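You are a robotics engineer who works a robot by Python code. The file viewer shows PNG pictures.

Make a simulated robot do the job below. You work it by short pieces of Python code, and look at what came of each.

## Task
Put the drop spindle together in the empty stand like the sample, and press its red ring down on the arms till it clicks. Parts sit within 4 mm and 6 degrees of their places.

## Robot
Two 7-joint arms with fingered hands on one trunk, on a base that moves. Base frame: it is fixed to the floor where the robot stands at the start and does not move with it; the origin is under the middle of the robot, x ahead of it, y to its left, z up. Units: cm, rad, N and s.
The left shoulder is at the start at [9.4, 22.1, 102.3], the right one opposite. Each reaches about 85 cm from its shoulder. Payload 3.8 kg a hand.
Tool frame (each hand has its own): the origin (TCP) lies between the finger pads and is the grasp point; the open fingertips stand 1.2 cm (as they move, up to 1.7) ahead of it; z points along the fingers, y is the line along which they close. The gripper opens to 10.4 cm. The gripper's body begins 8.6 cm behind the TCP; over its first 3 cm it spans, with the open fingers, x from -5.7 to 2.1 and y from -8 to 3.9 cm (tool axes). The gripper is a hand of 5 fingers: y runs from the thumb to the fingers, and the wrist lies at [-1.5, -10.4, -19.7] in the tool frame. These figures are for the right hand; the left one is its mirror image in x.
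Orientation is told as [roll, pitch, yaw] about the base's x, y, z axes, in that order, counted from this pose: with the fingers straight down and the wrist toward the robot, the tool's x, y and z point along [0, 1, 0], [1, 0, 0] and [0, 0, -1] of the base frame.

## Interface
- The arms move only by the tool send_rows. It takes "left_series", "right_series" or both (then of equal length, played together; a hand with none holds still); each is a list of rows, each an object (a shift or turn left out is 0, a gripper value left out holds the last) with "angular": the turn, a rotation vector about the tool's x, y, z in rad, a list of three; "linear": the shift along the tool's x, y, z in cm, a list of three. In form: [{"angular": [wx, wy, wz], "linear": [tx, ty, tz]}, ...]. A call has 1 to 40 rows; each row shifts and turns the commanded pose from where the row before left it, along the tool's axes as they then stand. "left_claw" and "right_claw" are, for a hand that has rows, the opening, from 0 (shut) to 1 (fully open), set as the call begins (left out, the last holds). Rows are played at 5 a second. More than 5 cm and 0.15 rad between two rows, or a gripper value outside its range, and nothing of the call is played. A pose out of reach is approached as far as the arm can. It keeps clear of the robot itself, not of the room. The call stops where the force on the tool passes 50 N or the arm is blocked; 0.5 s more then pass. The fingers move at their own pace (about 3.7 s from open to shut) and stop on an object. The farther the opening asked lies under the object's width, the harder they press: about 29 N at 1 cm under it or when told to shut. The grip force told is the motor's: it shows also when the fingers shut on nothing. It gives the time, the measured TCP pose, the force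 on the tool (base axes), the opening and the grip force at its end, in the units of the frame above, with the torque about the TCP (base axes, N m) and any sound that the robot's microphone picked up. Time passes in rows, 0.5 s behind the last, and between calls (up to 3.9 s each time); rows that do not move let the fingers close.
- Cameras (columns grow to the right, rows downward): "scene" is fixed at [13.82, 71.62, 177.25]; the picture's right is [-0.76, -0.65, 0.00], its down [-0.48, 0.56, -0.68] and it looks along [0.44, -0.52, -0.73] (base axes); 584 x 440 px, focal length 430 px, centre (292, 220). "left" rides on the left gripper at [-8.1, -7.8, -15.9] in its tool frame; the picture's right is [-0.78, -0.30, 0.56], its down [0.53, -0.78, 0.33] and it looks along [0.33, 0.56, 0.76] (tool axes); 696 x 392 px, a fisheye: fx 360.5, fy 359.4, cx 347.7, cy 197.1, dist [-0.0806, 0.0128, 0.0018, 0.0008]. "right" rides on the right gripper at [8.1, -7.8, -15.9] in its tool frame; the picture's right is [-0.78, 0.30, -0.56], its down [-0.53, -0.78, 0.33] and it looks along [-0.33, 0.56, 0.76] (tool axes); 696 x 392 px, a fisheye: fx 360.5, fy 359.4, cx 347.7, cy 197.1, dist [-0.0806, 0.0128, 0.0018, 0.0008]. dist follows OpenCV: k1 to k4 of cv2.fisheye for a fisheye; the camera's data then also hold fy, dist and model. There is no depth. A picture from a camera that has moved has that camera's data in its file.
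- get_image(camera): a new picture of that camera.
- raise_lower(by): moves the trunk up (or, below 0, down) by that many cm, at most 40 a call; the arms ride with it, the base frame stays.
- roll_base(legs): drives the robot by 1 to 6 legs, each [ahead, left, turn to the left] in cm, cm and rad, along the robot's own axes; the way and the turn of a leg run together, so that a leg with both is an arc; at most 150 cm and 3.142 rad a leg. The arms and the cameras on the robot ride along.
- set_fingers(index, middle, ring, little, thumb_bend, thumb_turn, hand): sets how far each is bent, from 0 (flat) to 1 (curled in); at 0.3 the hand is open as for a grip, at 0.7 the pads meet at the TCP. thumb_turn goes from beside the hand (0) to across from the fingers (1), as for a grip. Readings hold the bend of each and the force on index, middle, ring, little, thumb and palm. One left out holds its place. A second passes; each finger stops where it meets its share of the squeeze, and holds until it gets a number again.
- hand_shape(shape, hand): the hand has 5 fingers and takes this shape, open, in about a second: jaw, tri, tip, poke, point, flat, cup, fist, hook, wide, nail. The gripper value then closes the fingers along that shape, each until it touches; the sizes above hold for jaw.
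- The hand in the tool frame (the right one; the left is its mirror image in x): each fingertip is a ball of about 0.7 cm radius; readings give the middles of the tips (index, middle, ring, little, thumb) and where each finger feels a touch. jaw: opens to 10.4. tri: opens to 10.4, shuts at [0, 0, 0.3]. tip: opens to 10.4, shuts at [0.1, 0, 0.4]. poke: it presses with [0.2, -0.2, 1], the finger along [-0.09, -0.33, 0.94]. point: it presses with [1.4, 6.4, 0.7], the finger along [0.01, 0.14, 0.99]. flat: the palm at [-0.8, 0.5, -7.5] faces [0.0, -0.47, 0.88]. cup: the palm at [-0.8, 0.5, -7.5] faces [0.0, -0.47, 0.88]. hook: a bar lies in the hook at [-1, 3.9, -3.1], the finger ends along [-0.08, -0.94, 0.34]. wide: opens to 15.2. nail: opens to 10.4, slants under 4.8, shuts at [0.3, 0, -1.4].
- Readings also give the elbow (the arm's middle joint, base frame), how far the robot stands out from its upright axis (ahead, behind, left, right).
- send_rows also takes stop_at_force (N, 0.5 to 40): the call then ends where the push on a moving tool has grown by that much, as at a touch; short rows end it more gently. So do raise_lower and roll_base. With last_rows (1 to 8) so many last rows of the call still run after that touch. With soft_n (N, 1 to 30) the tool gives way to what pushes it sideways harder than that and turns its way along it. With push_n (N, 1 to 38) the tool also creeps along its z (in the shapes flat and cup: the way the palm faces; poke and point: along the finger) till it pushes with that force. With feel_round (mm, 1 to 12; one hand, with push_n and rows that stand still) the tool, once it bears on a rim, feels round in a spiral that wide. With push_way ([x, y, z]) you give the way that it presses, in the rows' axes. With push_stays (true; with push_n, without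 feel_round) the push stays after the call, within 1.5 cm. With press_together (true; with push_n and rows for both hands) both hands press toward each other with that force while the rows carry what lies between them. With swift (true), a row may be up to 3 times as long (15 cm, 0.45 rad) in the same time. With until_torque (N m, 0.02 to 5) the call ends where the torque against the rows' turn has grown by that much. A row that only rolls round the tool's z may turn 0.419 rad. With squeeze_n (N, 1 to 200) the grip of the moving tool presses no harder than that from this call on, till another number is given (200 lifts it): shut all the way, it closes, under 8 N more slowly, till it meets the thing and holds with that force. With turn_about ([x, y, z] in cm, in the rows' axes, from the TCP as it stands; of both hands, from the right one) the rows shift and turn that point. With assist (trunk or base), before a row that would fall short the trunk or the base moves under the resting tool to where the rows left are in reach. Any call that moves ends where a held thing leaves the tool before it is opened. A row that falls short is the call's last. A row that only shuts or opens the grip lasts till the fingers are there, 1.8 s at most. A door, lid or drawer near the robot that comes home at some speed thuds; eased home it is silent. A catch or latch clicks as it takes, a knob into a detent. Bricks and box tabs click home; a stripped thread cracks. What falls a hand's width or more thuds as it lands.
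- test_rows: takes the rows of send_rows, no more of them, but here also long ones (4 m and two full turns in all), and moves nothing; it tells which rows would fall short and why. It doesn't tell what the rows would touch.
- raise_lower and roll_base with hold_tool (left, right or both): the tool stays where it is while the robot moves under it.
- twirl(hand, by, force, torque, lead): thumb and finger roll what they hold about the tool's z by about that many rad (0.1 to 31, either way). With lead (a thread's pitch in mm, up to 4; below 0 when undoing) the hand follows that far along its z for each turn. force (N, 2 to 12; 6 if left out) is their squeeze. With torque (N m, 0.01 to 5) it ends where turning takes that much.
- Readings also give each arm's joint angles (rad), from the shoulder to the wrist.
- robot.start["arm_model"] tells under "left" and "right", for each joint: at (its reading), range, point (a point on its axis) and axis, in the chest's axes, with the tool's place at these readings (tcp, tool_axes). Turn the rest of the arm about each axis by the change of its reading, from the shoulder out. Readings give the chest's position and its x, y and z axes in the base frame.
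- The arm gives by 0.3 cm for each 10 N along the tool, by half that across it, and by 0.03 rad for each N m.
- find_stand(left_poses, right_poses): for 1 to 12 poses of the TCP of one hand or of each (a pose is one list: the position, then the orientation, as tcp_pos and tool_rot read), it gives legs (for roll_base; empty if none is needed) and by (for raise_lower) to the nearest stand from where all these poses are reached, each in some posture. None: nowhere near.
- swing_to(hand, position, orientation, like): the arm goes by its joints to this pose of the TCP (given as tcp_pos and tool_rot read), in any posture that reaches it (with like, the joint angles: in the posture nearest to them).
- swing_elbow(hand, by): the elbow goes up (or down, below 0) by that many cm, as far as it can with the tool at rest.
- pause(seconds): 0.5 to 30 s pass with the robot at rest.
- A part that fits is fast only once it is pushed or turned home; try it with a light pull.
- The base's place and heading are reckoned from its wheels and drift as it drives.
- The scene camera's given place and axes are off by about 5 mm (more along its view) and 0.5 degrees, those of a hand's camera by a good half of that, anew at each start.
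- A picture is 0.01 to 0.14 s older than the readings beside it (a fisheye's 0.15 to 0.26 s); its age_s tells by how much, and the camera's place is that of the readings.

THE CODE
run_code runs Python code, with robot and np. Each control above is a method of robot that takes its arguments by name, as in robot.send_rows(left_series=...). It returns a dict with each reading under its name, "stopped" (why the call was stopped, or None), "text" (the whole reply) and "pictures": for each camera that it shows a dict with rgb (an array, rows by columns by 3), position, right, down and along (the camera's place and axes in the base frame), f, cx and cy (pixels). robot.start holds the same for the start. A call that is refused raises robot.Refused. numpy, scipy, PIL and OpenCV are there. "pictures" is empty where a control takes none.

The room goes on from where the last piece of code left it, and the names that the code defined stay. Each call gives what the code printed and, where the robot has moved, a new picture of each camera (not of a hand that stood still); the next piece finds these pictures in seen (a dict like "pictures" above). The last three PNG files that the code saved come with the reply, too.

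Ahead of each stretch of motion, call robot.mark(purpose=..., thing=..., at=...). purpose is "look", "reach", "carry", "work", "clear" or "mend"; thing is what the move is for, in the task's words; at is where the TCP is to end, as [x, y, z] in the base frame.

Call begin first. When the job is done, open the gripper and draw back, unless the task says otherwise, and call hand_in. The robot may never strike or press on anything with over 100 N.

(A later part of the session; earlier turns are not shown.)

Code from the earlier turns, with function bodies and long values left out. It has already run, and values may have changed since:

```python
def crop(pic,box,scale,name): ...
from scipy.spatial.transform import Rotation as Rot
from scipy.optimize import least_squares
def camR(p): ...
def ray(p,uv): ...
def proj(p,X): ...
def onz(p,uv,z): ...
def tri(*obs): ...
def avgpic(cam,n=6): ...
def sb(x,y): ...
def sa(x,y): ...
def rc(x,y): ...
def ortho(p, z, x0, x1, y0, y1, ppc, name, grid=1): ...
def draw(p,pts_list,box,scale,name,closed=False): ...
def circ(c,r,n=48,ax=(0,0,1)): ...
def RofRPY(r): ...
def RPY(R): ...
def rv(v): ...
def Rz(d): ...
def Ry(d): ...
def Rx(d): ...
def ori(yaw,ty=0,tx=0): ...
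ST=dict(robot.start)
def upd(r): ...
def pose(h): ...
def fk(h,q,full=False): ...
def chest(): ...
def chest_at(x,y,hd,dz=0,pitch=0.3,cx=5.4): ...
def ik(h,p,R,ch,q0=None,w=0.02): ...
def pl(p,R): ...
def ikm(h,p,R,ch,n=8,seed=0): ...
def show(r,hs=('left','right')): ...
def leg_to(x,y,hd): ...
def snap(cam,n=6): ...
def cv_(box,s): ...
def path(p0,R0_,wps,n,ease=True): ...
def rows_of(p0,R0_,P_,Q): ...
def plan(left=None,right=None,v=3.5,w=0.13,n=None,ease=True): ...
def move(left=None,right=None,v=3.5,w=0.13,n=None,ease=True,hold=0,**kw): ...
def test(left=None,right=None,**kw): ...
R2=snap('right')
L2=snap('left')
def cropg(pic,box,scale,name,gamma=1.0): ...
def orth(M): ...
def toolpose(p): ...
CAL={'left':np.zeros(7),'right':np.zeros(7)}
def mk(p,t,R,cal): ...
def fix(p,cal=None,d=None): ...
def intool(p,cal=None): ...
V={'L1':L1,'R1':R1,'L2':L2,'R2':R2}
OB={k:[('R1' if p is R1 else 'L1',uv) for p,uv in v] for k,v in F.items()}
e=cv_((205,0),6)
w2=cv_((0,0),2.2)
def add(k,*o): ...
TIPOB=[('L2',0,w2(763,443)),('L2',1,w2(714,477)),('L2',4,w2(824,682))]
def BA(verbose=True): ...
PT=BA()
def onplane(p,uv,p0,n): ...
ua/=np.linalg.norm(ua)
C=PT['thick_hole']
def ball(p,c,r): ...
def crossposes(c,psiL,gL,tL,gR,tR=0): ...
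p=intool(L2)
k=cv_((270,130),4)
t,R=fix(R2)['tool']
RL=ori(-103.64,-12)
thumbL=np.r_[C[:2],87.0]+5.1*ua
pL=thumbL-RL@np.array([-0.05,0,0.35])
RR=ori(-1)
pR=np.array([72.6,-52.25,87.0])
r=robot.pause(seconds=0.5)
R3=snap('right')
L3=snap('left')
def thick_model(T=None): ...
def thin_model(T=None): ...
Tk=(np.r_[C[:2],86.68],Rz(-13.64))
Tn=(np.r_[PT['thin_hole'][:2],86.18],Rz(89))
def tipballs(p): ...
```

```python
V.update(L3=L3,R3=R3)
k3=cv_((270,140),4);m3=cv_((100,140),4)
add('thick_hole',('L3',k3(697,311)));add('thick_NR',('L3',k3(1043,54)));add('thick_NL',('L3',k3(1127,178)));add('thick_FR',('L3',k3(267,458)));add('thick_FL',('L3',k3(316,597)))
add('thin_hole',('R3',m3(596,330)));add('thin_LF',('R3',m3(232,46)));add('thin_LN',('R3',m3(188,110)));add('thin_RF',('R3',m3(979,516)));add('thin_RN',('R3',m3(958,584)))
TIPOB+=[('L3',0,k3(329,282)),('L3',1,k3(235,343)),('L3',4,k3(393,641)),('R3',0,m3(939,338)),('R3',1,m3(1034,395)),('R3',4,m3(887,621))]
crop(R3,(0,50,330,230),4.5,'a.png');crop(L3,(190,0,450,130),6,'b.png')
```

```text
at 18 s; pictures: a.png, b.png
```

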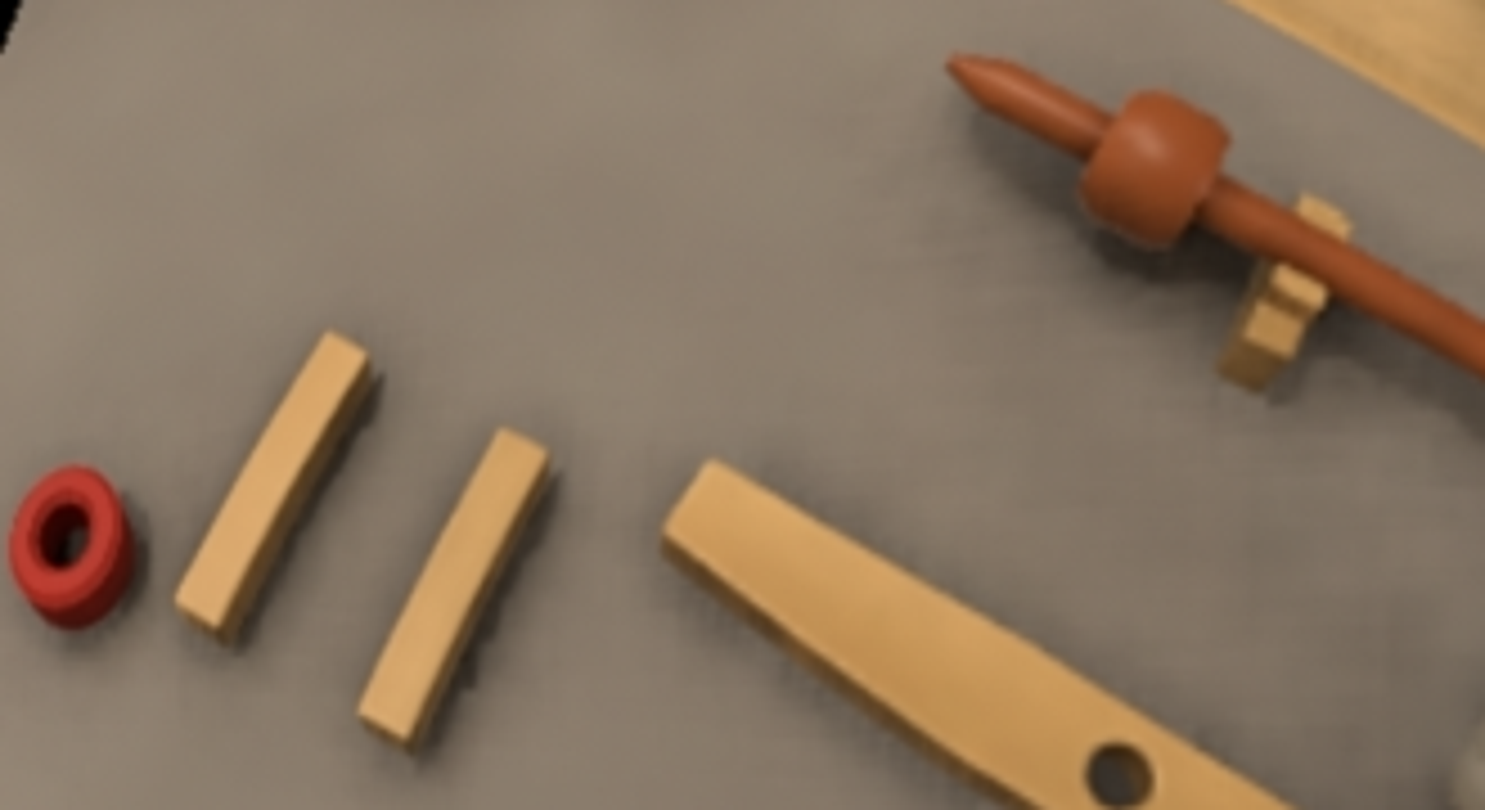

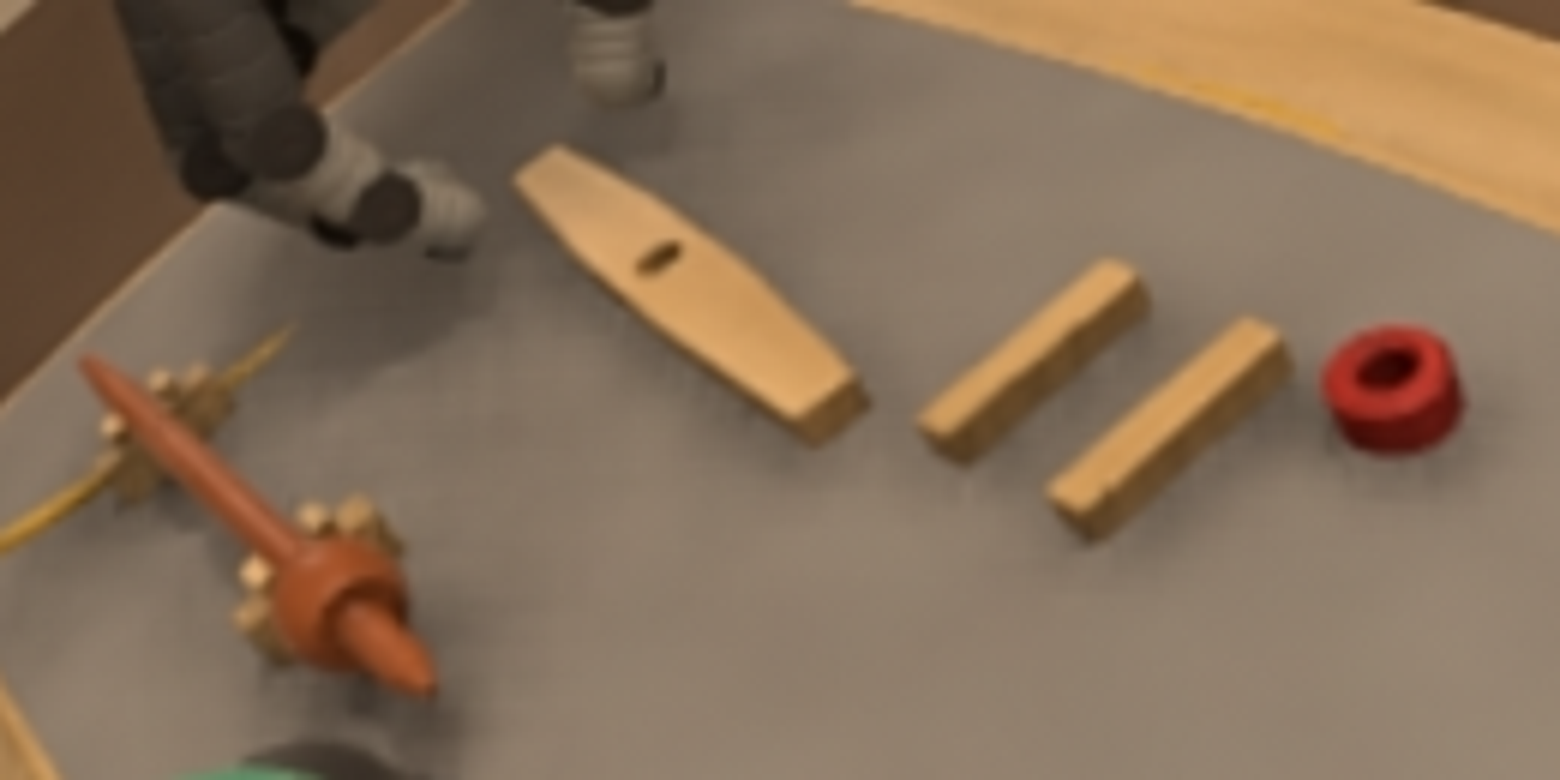

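```python
n3=cv_((0,50),4.5);o3=cv_((190,0),6)
add('ring',('R3',n3(65,535)),('L3',o3(1387,367)));add('stick1',('R3',n3(270,478)),('L3',o3(1166,412)));add('stick2',('R3',n3(450,582)),('L3',o3(1028,346)))
add('sh_bot',('R3',n3(948,62)),('L3',o3(429,690)));add('sh_tip',('L3',o3(83,359)));add('bulb',('R3',n3(1156,168)),('L3',o3(341,604)))
add('thin_hole',('L3',o3(660,257)));add('thin_LF',('L3',o3(797,422)));add('thin_LN',('L3',o3(855,376)));add('thin_RF',('L3',o3(511,181)));add('thin_RN',('L3',o3(557,142)))
PT=BA()
```

```text
32.594781339752394 {'left': array([ 0.041, -0.278,  0.388, -0.003, -0.004,  0.001,  0.002]), 'right': array([-0.125, -0.034, -0.187, -0.002,  0.001,  0.001, -0.004])}
{'L1': array([ 0.018,  0.004,  0.093,  0.   , -0.   , -0.   ]), 'R1': array([-0.001,  0.024,  0.026,  0.   , -0.   , -0.   ]), 'L2': array([-0.012, -0.029, -0.046,  0.001, -0.   ,  0.002]), 'R2': array([ 0.015, -0.077, -0.042, -0.   , -0.   ,  0.   ]), 'L3': array([-0.022,  0.011, -0.021, -0.   , -0.   , -0.001]), 'R3': array([ 0.002,  0.046,  0.017, -0.   ,  0.   , -0.   ])}
thin_hole [ 72.641 -47.285  86.495] [('R1', [0.0, 0.0]), ('L1', [-0.0, 0.2]), ('R2', [0.0, 0.3]), ('L2', [-0.1, 0.3]), ('R3', [-0.1, 0.1]), ('L3', [-0.2, 0.3])]
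thin_LF [ 73.328 -40.793  86.486] [('R1', [-0.5, 0.0]), ('L1', [-0.1, -0.9]), ('R2', [-0.2, 0.2]), ('L2', [-0.1, -0.2]), ('R3', [-0.2, -0.1]), ('L3', [-0.4, -0.1])]
thin_LN [ 72.15  -40.803  86.494] [('R1', [-0.2, 0.0]), ('L1', [-0.1, -0.2]), ('R2', [0.2, -0.4]), ('L2', [-0.4, 0.2]), ('R3', [-0.2, 0.3]), ('L3', [0.2, -0.4])]
thin_RF [ 73.088 -53.781  86.485] [('R1', [-0.1, -0.4]), ('L1', [0.1, 0.1]), ('R2', [-0.2, -0.5]), ('L2', [0.1, -0.3]), ('R3', [0.4, 0.0]), ('L3', [0.2, -0.8])]
thin_RN [ 71.92  -53.764  86.494] [('R1', [0.1, -0.2]), ('L1', [0.1, -0.0]), ('R2', [-0.1, 0.1]), ('L2', [-0.1, 0.1]), ('R3', [0.1, -0.0]), ('L3', [0.4, -0.1])]
sh_bot [ 79.916 -40.086  87.33 ] [('R1', [-0.0, -0.3]), ('L1', [-0.1, -0.0]), ('R2', [0.3, -0.1]), ('R3', [-0.1, 0.1]), ('L3', [0.3, -0.1])]
sh_tip [ 82.234 -59.039  87.379] [('R1', [0.2, 0.0]), ('L1', [0.2, 0.2]), ('R2', [0.0, -0.3]), ('L2', [0.1, 0.2]), ('L3', [-0.0, -0.2])]
bulb [ 80.35  -43.509  87.364] [('R1', [0.3, 0.1]), ('L1', [0.1, -0.1]), ('R2', [0.0, 0.1]), ('R3', [-0.3, -0.1]), ('L3', [-0.2, -0.0])]
ring [ 67.461 -33.822  86.66 ] [('R1', [0.1, -0.1]), ('L1', [-0.0, -0.2]), ('R2', [0.2, 0.1]), ('L2', [0.0, -0.1]), ('R3', [-0.2, -0.1]), ('L3', [0.1, 0.2])]
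stick1 [ 69.784 -35.892  86.437] [('R1', [-0.0, 0.3]), ('L1', [0.3, 0.1]), ('R2', [-0.0, -0.0]), ('L2', [-0.0, -0.1]), ('R3', [0.2, -0.3]), ('L3', [0.3, 0.1])]
stick2 [ 70.13  -38.863  86.437] [('R1', [-0.2, -0.0]), ('L1', [0.2, -0.1]), ('R2', [-0.1, -0.1]), ('L2', [0.2, 0.0]), ('R3', [0.5, -0.1]), ('L3', [0.6, -0.1])]
thick_hole [ 74.986 -22.431  87.585] [('L1', [0.1, -0.1]), ('R2', [0.1, -0.1]), ('L2', [0.1, -0.2]), ('L3', [0.0, 0.1])]
thick_FL [ 81.513 -22.85   87.17 ] [('L1', [0.0, -0.2]), ('R2', [-0.5, 0.1]), ('L3', [-0.2, 0.1])]
thick_FR [ 80.982 -25.142  87.103] [('L1', [-0.5, -0.2]), ('R2', [0.2, 0.1]), ('L2', [0.1, 0.1]), ('L3', [0.1, -0.1])]
thick_NR [ 68.424 -22.024  87.098] [('L1', [-0.1, 0.5]), ('L2', [0.2, 0.0]), ('L3', [-0.6, -0.0])]
thick_NL [ 68.936 -19.763  86.981] [('L1', [-0.0, 0.6]), ('L2', [-0.1, 0.4]), ('L3', [-0.1, -0.3])]
tray_NL [ 60.953 -15.742  85.582] [('L1', [-0.2, 0.2]), ('L2', [-0.2, -0.1])]
tray_NR [ 67.274 -66.476  85.583] [('L1', [-0.1, -0.1]), ('L2', [-0.4, 0.1]), ('R1', [-0.2, 0.4])]
cab1 [ 78.352 -56.427  85.543] [('L1', [-0.0, -0.2]), ('R1', [0.2, -0.1]), ('R2', [-0.0, -0.1]), ('L2', [0.8, -0.0])]
cab2 [ 74.311 -24.132  85.766] [('L1', [-0.2, -0.2]), ('R2', [-0.1, 0.2])]
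[array([ 1.261, -0.49 ]), array([0.131, 1.886]), array([-1.126,  1.27 ]), array([ 0.336, -0.885]), array([ 0.144, -0.798]), array([-0.212,  1.797]), array([ 0.229, -0.831]), array([-1.506,  0.213]), array([1.555, 1.398])]
at 18 s; pictures: none, as the robot has not moved
```

```python
def rel(h,dp,dR=None):
    p,R=pose(h); return (p+np.array(dp,float),R if dR is None else dR@R)
C=PT['thick_hole']; tl,Rl=fix(L3)['tool']
tg=np.r_[C[:2],87.0]+5.15*ua-RL@np.array([0.05,-0.04,0.33]); dl=tg-tl; print(tl,dl)
robot.mark(purpose='reach',thing='the dark slotted arm',at=tg.tolist())
r=move(left=[rel('left',[dl[0],dl[1],-0.6],RL@Rl.T),rel('left',[dl[0],dl[1],-1.6],RL@Rl.T)],v=0.11,ease=False,stop_at_force=2.0)
p,R=pose('left');print((np.array(ST['left_fingertips'])@R.T+p)[[0,1,4]])
```

```text
[ 80.194 -23.822  88.466] [-0.194  0.134 -1.133]
t 21.4 stopped: stopped in row 16 (left hand): the force on the tool changed by as much as was asked; the commanded pose now lies on the row's line, as far along as the tool got
left [79.91, -23.65, 87.18] [-0.212, 0.002, -1.805] F [-1.1, 0.8, 2.9] T [-0.06, -0.03, -0.01] w 3.91 gf 0.0 [0.0, 2.6, 0.0, 0.0, 0.0, 0.0]
  >> left_touch [None, [1.23, 2.4, 1.23], None, None, None]
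  >> left joints allow a turn about the tool's z of [0.175, -3.665]
  >> stopped in row 16 (left hand) the force on the tool changed by as much as was asked; the commanded pose now lies on the row's line, as far along as the tool got
[[ 78.323 -25.954  87.003]
 [ 80.114 -26.34   86.671]
 [ 80.523 -20.999  86.862]]
at 21 s; pictures: scene, left
```

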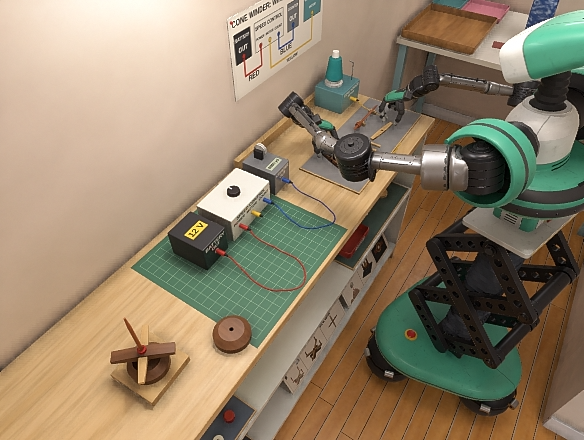

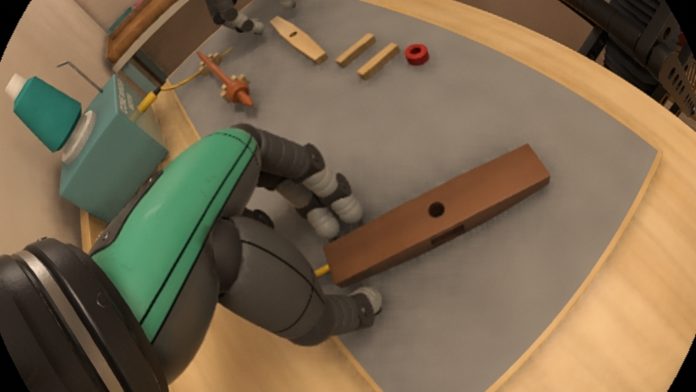

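```python
r=move(left=rel('left',[0,0,0.08]),hold=6,left_claw=0.0,squeeze_n=22)
print(ST['left_fingertips'])
tr,Rr=fix(R3)['tool']; H=PT['thin_hole']; un=Rz(89)@np.array([1.,0,0])
tg=np.r_[H[:2],87.0]-5.2*un+np.array([0.04,0,0]); dl=tg-tr; print(tr,dl)
robot.mark(purpose='reach',thing='the thin light arm',at=tg.tolist())
RR=ori(-1,0,-1.0)
print((np.array(ST['right_fingertips'])@RR.T)[[0,1,4]])
r=move(right=[rel('right',[dl[0],dl[1],-0.6],RR@Rr.T),rel('right',[dl[0],dl[1],-1.7],RR@Rr.T)],v=0.11,ease=False,stop_at_force=2.5)
p,R=pose('right');print((np.array(ST['right_fingertips'])@R.T+p)[[0,1,4]])
show(r,['left']);print(ST['left_fingertips'])
```

```text
t 24.2 stopped: None
left [79.93, -23.65, 87.15] [-0.215, 0.003, -1.805] F [0.2, -0.4, 0.3] T [-0.02, -0.03, 0.01] w 1.89 gf 22.3 [9.5, 10.2, 0.0, 0.0, 19.5, 0.0]
  >> left_mean force [0.01, 0.39, 0.34]
  >> left_touch [[-0.89, 1.25, 0.32], [1.03, 0.95, 0.36], None, None, [0.04, -1.5, 0.22]]
  >> right_mean force [0.05, -0.07, 0.33]
  >> left joints allow a turn about the tool's z of [0.175, -3.665]
[[-0.81, 1.49, 0.32], [1.05, 1.44, 0.34], [2.48, -0.47, -6.5], [3.72, -0.61, -6.99], [-0.01, -1.77, 0.12]]
[ 72.557 -52.339  88.193] [ 0.033 -0.146 -1.193]
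[[ 2.121  0.803 -0.343]
 [ 2.012 -0.855 -0.335]
 [-2.174  0.048 -0.318]]
t 27.4 stopped: stopped in row 13 (right hand): the force on the tool changed by as much as was asked; the commanded pose now lies on the row's line, as far along as the tool got
right [72.54, -52.39, 87.12] [0.001, -0.01, -0.017] F [-0.2, 0.0, 0.8] T [0.0, 0.06, 0.01] w 2.82 gf 0.1 [0.0, 0.1, 0.0, 0.0, 1.0, 0.1]
  >> left_touch [[-0.92, 1.04, 0.27], [0.85, 1.01, 0.39], None, None, [0.08, -1.37, 0.19]]
  >> right_touch [None, None, None, None, [0.32, -2.45, 1.19]]
  >> right joints allow a turn about the tool's z of [2.443, -2.793]
  >> stopped in row 13 (right hand) the force on the tool changed by as much as was asked; the commanded pose now lies on the row's line, as far along as the tool got
[[ 74.658 -51.586  86.762]
 [ 74.549 -53.244  86.769]
 [ 70.363 -52.343  86.818]]
t 27.4 stopped: stopped in row 13 (right hand): the force on the tool changed by as much as was asked; the commanded pose now lies on the row's line, as far along as the tool got
left [79.92, -23.65, 87.15] [-0.213, 0.004, -1.806] F [-0.6, 0.5, 0.2] T [0.02, -0.02, -0.01] w 1.82 gf 22.4 [8.9, 11.5, 0.0, 0.0, 20.0, 0.1]
  >> left_touch [[-0.92, 1.04, 0.27], [0.85, 1.01, 0.39], None, None, [0.08, -1.37, 0.19]]
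  >> right_touch [None, None, None, None, [0.32, -2.45, 1.19]]
  >> right joints allow a turn about the tool's z of [2.443, -2.793]
  >> stopped in row 13 (right hand) the force on the tool changed by as much as was asked; the commanded pose now lies on the row's line, as far along as the tool got
[[-0.87, 1.45, 0.24], [0.8, 1.53, 0.4], [2.49, -0.42, -6.39], [3.72, -0.61, -6.99], [0.12, -1.85, 0.22]]
at 27 s; pictures: scene, right, left
```

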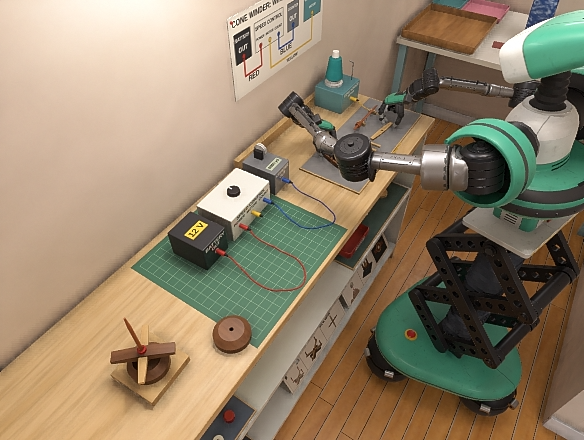

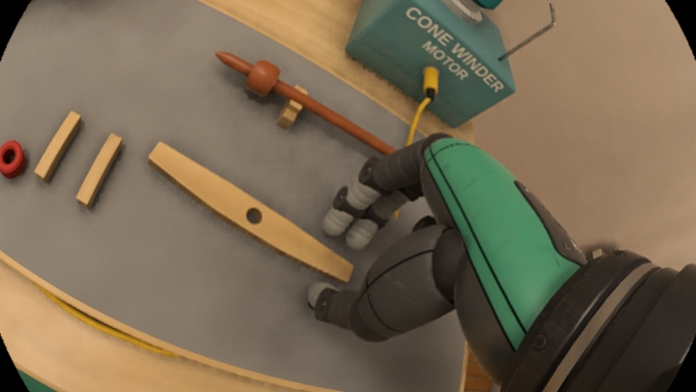

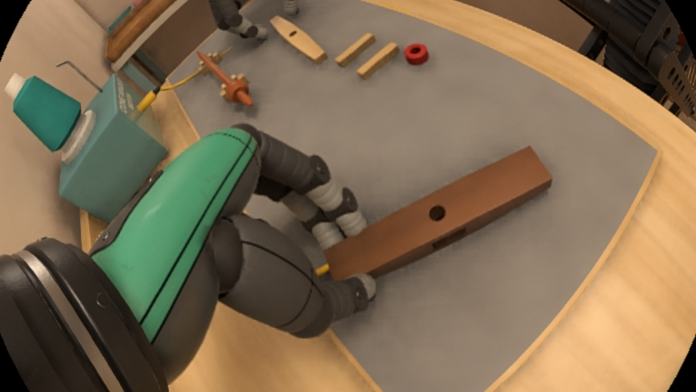

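```python
r=robot.send_rows(right_series=[{} for _ in range(8)],right_claw=0.0,squeeze_n=9,push_n=4);show(r,['right']);print(ST['right_fingertips'])
R4=snap('right');L4=snap('left')
crop(L4,(200,0,350,80),9,'a.png');crop(R4,(130,120,430,350),4,'b.png')
```

```text
t 30.4 stopped: None
right [72.49, -52.39, 87.13] [0.001, -0.012, -0.017] F [-0.8, 0.4, 3.7] T [0.04, 0.04, -0.02] w 0.76 gf 9.0 [5.4, 3.6, 0.1, 0.0, 10.9, 0.0]
  >> left_mean force [0.03, -0.09, 0.18]
  >> left_touch [[-0.89, 1.04, 0.33], [0.76, 0.95, 0.41], None, None, [0.07, -1.46, 0.24]]
  >> right_mean force [-0.26, 0.49, 4.09]
  >> right_touch [[0.96, 0.59, 0.45], [-0.87, 0.57, 0.42], None, None, [0.07, -1.01, 0.59]]
  >> right joints allow a turn about the tool's z of [2.443, -2.793]
[[0.94, 1.01, 0.45], [-0.97, 0.99, 0.36], [-2.58, -0.47, -6.5], [-3.67, -0.65, -6.93], [0.06, -1.41, 0.34]]
at 30 s; pictures: scene, right, a.png, b.png
```

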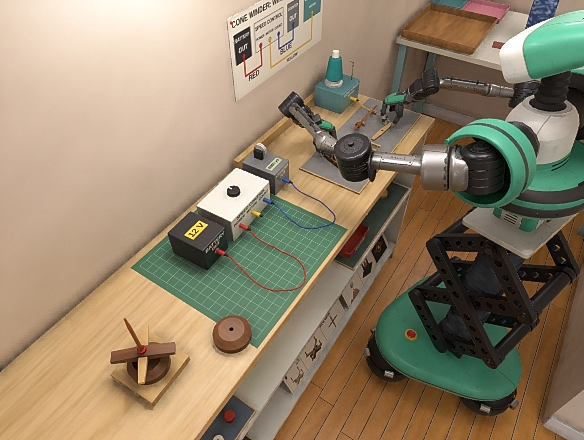

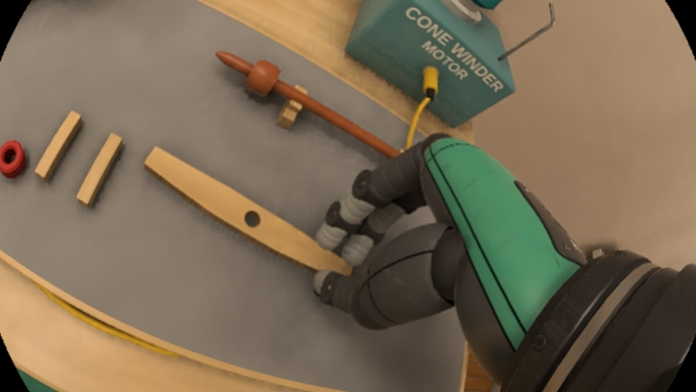

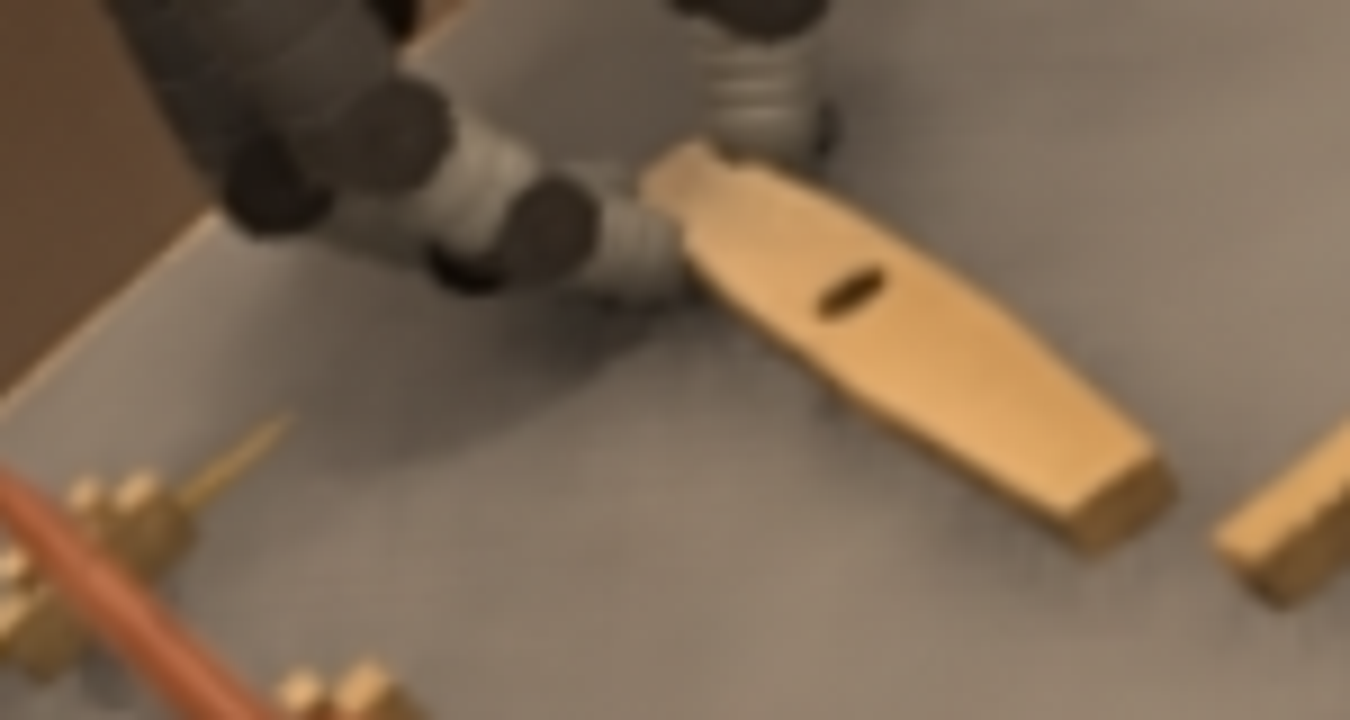

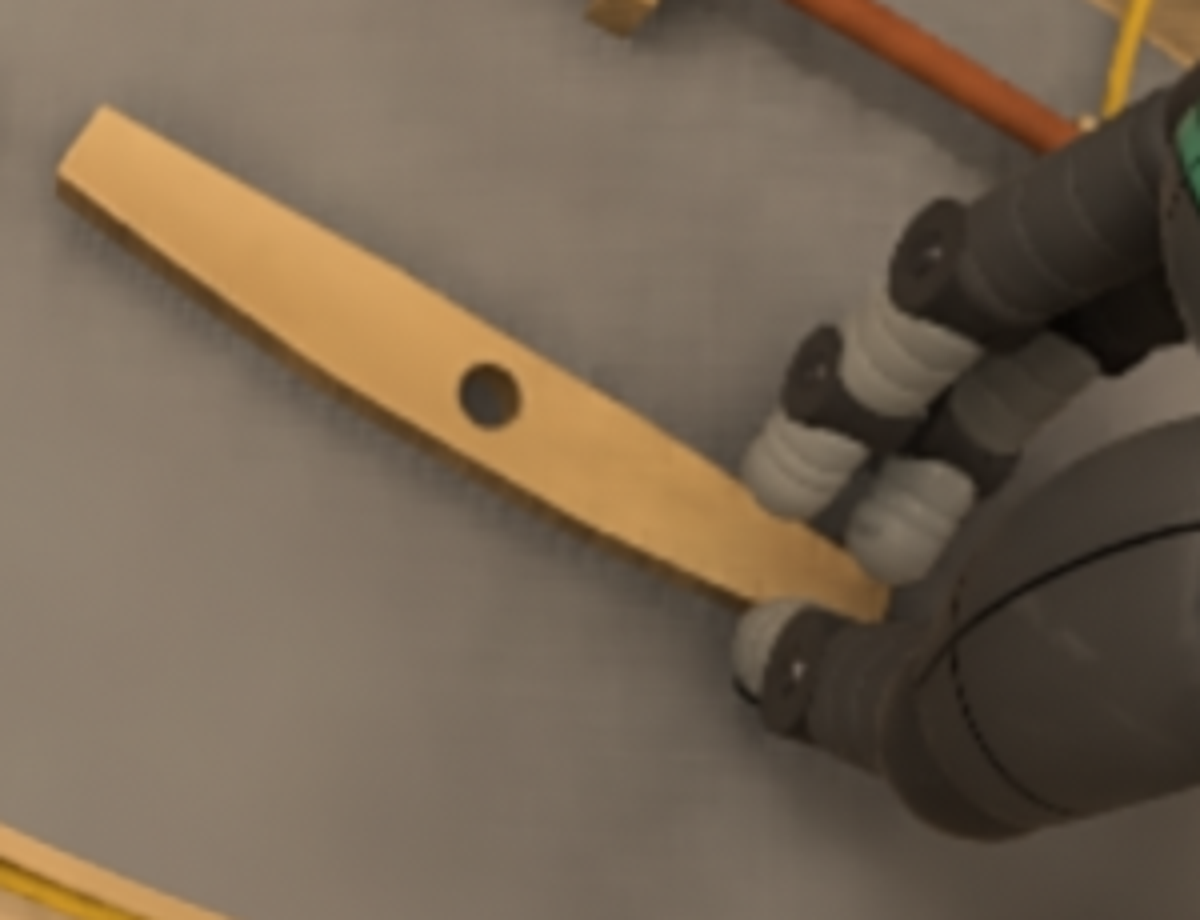

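```python
CX=np.array([69.5,-28.5,91.0]); PSI=-64
l,r_=crossposes(CX,PSI,5.1,12,13.6)
robot.mark(purpose='carry',thing='the thin arm to the slot of the dark arm',at=r_[0].tolist())
r=move(left=rel('left',[0,0,1.8]),right=rel('right',[0,0,1.8]),n=4)
ok=ST['right_grip_width']>0.5 and ST['right_finger forces'][4]>5 and ST['left_grip_width']>1.5
print(ok)
if ok:
    r=move(left=l,right=r_,v=1.8,w=0.09)
    print(ST['left_fingertips'],ST['right_fingertips'])
R5=snap('right');L5=snap('left')
crop(L5,(250,30,620,330),4,'a.png');crop(R5,(30,30,400,330),4,'b.png')
```

```text
t 31.7 stopped: None
left [79.98, -23.54, 89.02] [-0.213, 0.004, -1.804] F [-0.1, 0.3, -0.8] T [-0.01, -0.03, 0.02] w 1.82 gf 21.7 [9.1, 10.6, 0.0, 0.1, 19.7, 0.0]
right [72.61, -52.6, 88.74] [-0.001, -0.012, -0.017] F [0.5, -0.5, 0.5] T [-0.03, 0.0, 0.01] w 0.56 gf 9.1 [2.2, 2.2, 0.0, 0.0, 6.0, 0.0]
  >> left_touch [[-0.91, 1.01, 0.37], [0.77, 0.91, 0.39], None, None, [0.07, -1.38, 0.35]]
  >> right_touch [[0.79, 0.16, 0.53], [-1.18, 0.28, 0.66], None, None, [-0.3, -0.9, 1.02]]
  >> left joints allow a turn about the tool's z of [0.175, -3.665]
  >> right joints allow a turn about the tool's z of [2.443, -3.316]
True
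t 34.1 stopped: None
left [74.09, -26.37, 91.6] [-0.209, 0.003, -1.118] F [0.1, -0.2, 0.0] T [-0.03, 0.01, -0.04] w 1.82 gf 22.4 [9.0, 10.5, 0.0, 0.0, 19.7, 0.1]
right [75.35, -40.49, 91.58] [-0.004, -0.003, 0.451] F [-0.1, -0.7, -0.1] T [0.01, -0.01, 0.0] w 0.56 gf 8.8 [2.2, 2.2, 0.1, 0.0, 5.9, 0.0]
  >> left_touch [[-0.93, 1.04, 0.26], [0.86, 1.01, 0.37], None, None, [0.03, -1.41, 0.26]]
  >> right_touch [[0.74, 0.17, 0.56], [-1.09, 0.29, 0.75], None, None, [-0.33, -0.94, 1.07]]
  >> left joints allow a turn about the tool's z of [2.269, -3.491]
  >> right joints allow a turn about the tool's z of [2.443, -1.745]
[[-0.92, 1.49, 0.43], [0.77, 1.37, 0.45], [2.49, -0.42, -6.39], [3.72, -0.61, -6.99], [0.06, -1.86, 0.21]] [[0.98, 0.69, 0.32], [-0.92, 0.69, 0.22], [-2.58, -0.47, -6.5], [-3.67, -0.65, -6.93], [0.03, -0.85, 0.21]]
at 34 s; pictures: scene, right, left, a.png, b.png
```

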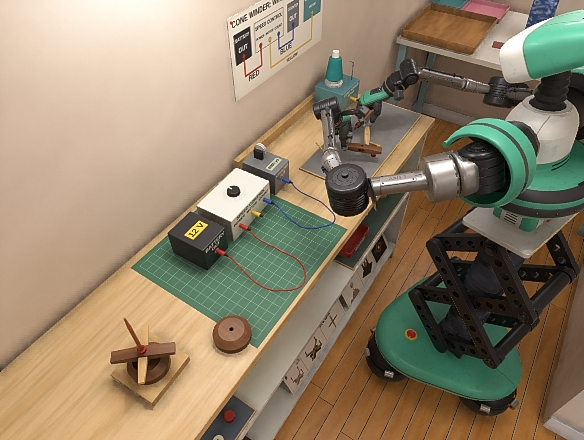

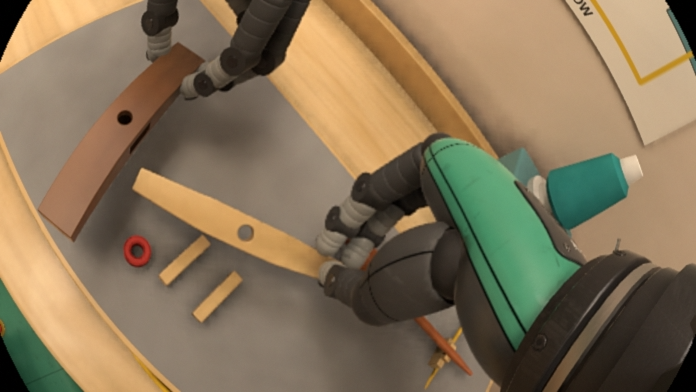

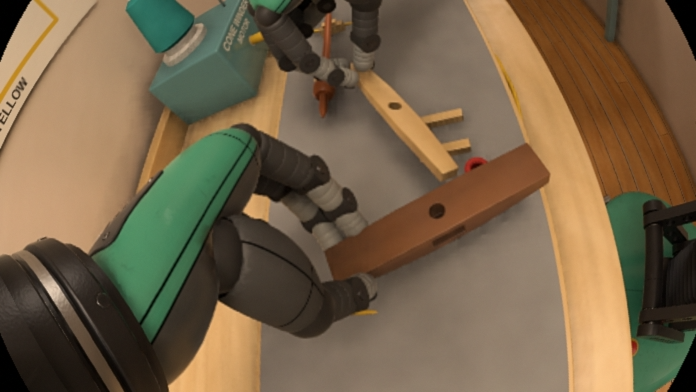

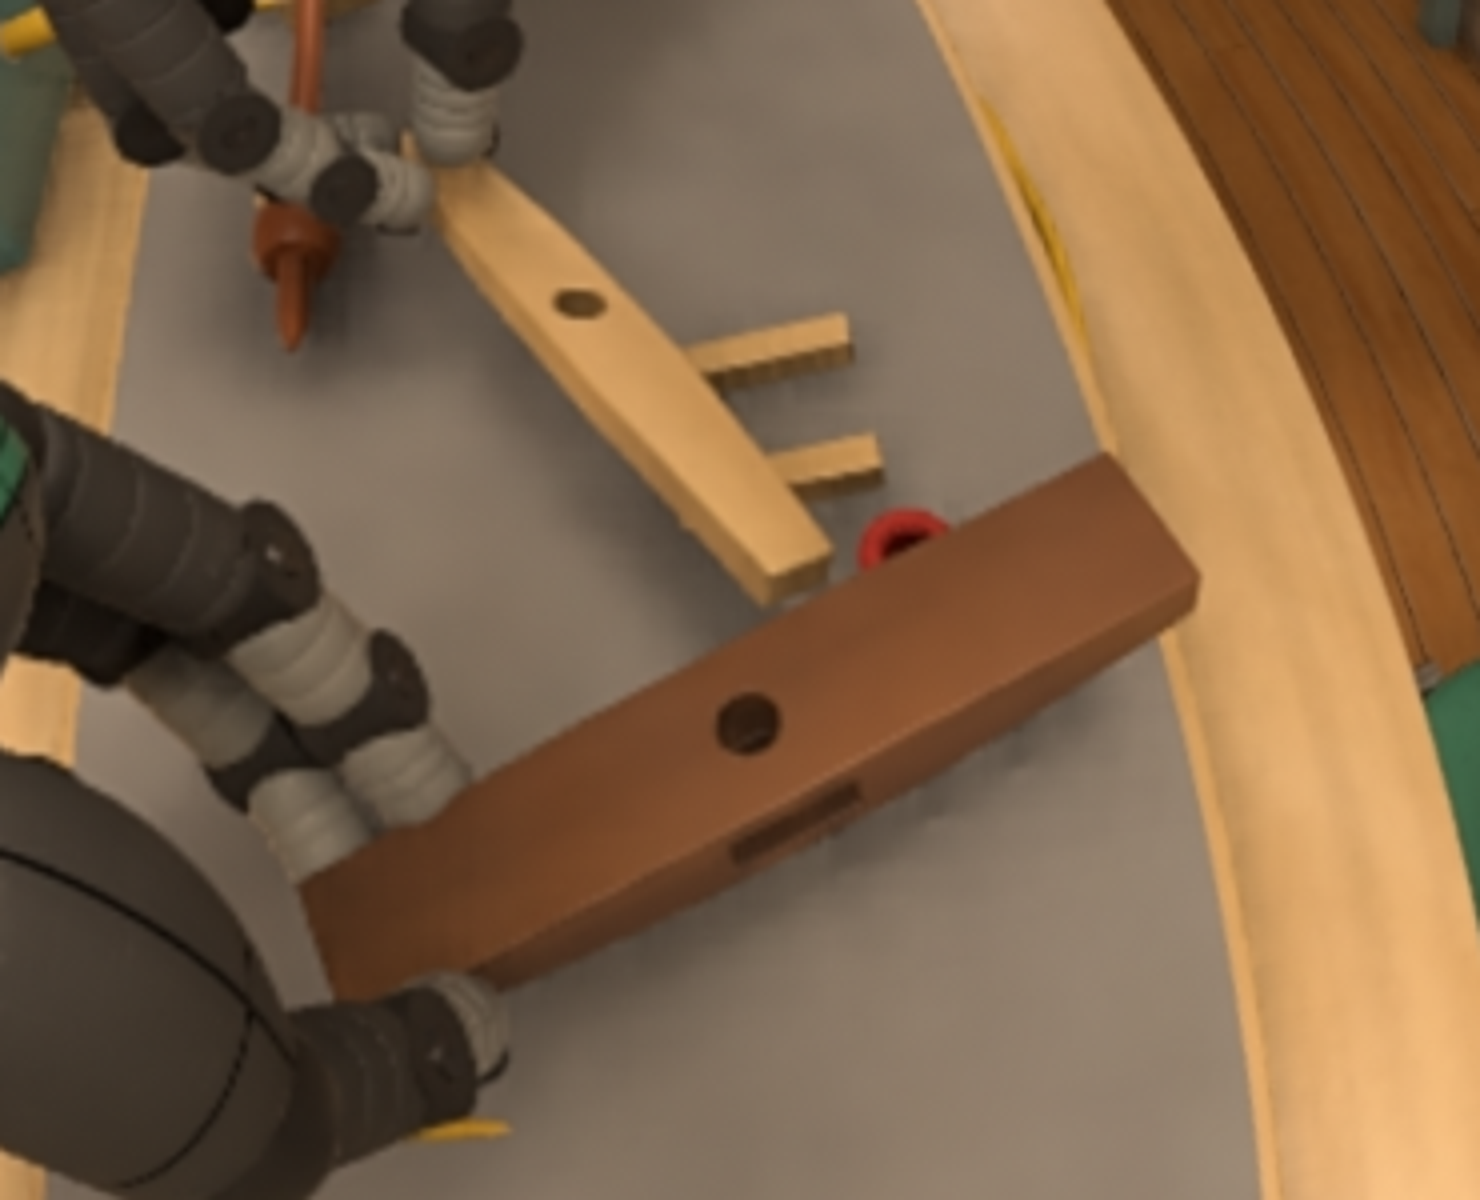

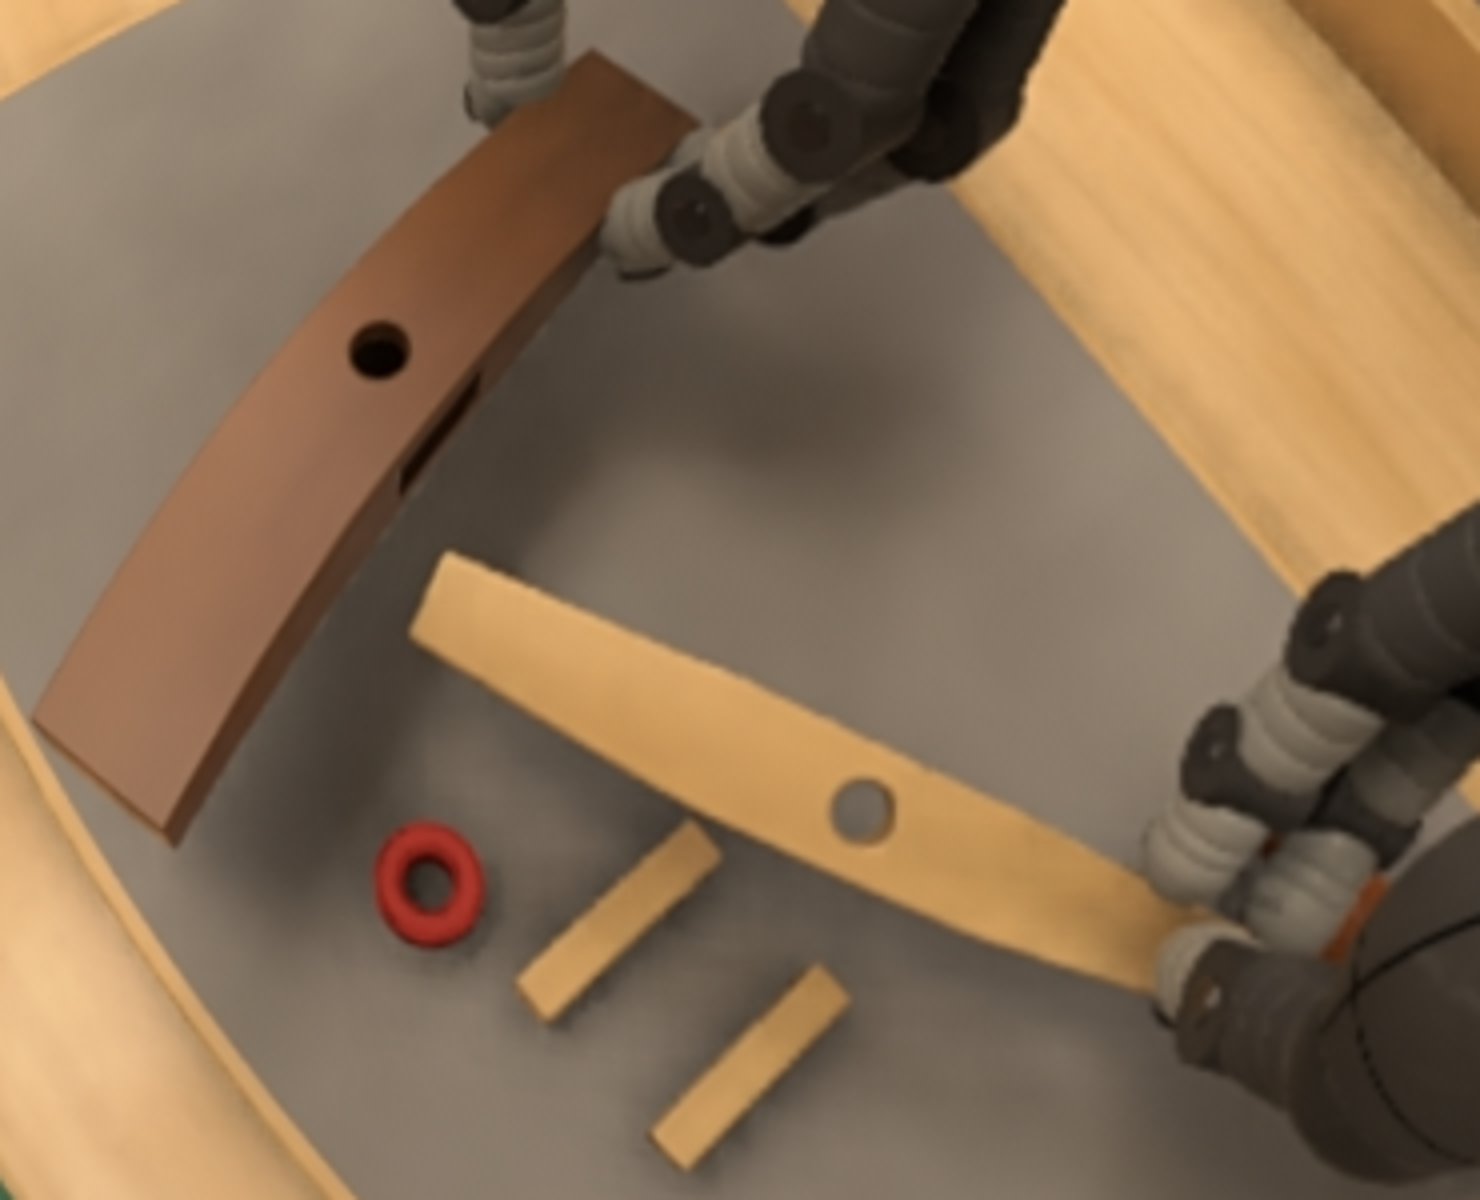

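```python
l5=cv_((250,30),4);r5=cv_((30,30),4)
V.update(L5=L5,R5=R5)
add('ring',('R5',r5(429,882)));add('stick1',('R5',r5(619,921)));add('stick2',('R5',r5(749,1068)));add('sh_bot',('L5',l5(291,350)))
add('k5_hole',('L5',l5(749,723)),('R5',r5(380,350)));add('k5_NR',('L5',l5(1109,451)),('R5',r5(165,830)));add('k5_NL',('L5',l5(1201,576)),('R5',r5(32,718)));add('k5_FR',('L5',l5(298,886)),('R5',r5(700,122)))
add('n5_hole',('L5',l5(580,303)),('R5',r5(863,811)));add('n5_F',('L5',l5(768,574)),('R5',r5(447,549)));add('n5_N',('L5',l5(833,550)),('R5',r5(408,635)))
PT=BA(False)
for k in PT:
    if '5' in k: print(k,PT[k],[(v,(proj(fix(V[v]),PT[k])-uv).round(1).tolist()) for v,uv in OB[k]])
print(CAL,L5['d'],R5['d'])
def fitpose(T,obs):
    def res(x):
        R=T[1]@rv(x[3:]); return np.concatenate([proj(p,T[0]+x[:3]+R@np.array(m))-uv for p,m,uv in obs])
    s=least_squares(res,np.zeros(6)); print('rms',np.sqrt(np.mean(s.fun**2))); return (T[0]+s.x[:3],T[1]@rv(s.x[3:]))
pl5,pr5=fix(L5),fix(R5)
Tk=fitpose((CX,Rz(26)),[(pl5,(0,0,.8),l5(749,723)),(pr5,(0,0,.8),r5(380,350)),(pl5,(-6.5,-1.2,.45),l5(1109,451)),(pr5,(-6.5,-1.2,.45),r5(165,830)),(pl5,(-6.5,1.2,.45),l5(1201,576)),(pr5,(-6.5,1.2,.45),r5(32,718)),(pl5,(6.5,-1.2,.45),l5(298,886)),(pr5,(6.5,-1.2,.45),r5(700,122)),(pr5,(6.5,1.2,.45),r5(591,47))])
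Tn=fitpose((PT['n5_hole'],Rz(116)),[(pl5,(0,0,.3),l5(580,303)),(pr5,(0,0,.3),r5(863,811)),(pl5,(6.5,-.6,.3),l5(768,574)),(pr5,(6.5,-.6,.3),r5(447,549)),(pl5,(6.5,.6,.3),l5(833,550)),(pr5,(6.5,.6,.3),r5(408,635)),(pl5,(6.5,-.6,-.3),l5(763,606)),(pl5,(6.5,.6,-.3),l5(827,582))])
def eul(T): return T[0].round(2),Rot.from_matrix(T[1]).as_euler('ZYX',degrees=True).round(1)
print(eul(Tk),eul(Tn))
draw(pl5,thick_model(Tk)+thin_model(Tn),(310,50,570,300),5,'a.png');draw(pr5,thick_model(Tk)+thin_model(Tn),(30,30,370,300),4.4,'b.png');
```

```text
k5_hole [ 69.363 -28.513  92.074] [('L5', [-0.3, -0.0]), ('R5', [-0.3, 0.1])]
k5_NR [ 64.173 -32.37   91.678] [('L5', [-0.2, 0.0]), ('R5', [-0.1, 0.1])]
k5_NL [ 63.147 -30.307  91.699] [('L5', [-0.1, 0.0]), ('R5', [-0.1, 0.0])]
k5_FR [ 75.635 -26.665  91.548] [('L5', [-0.3, -0.1]), ('R5', [-0.3, 0.1])]
n5_hole [ 72.268 -36.732  90.999] [('L5', [0.2, 0.0]), ('R5', [0.1, -0.1])]
n5_F [ 69.218 -31.1    91.249] [('L5', [0.2, 0.0]), ('R5', [0.2, -0.1])]
n5_N [ 68.321 -31.678  90.767] [('L5', [0.4, 0.0]), ('R5', [0.3, -0.1])]
{'left': array([ 0.057, -0.23 ,  0.441, -0.003, -0.004,  0.002,  0.   ]), 'right': array([-0.145, -0.065, -0.238, -0.002, -0.   ,  0.001, -0.003])} [-0.011 -0.072 -0.023  0.     0.    -0.002] [ 0.028 -0.417  0.041 -0.    -0.     0.001]
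rms 1.003372961441448
rms 0.49769544063413707
(array([ 69.41, -28.46,  91.13]), array([26.5,  1. ,  1.8])) (array([ 72.44, -36.71,  90.62]), array([123.4,  -1. , -25.4]))
at 34 s; pictures: a.png, b.png
```

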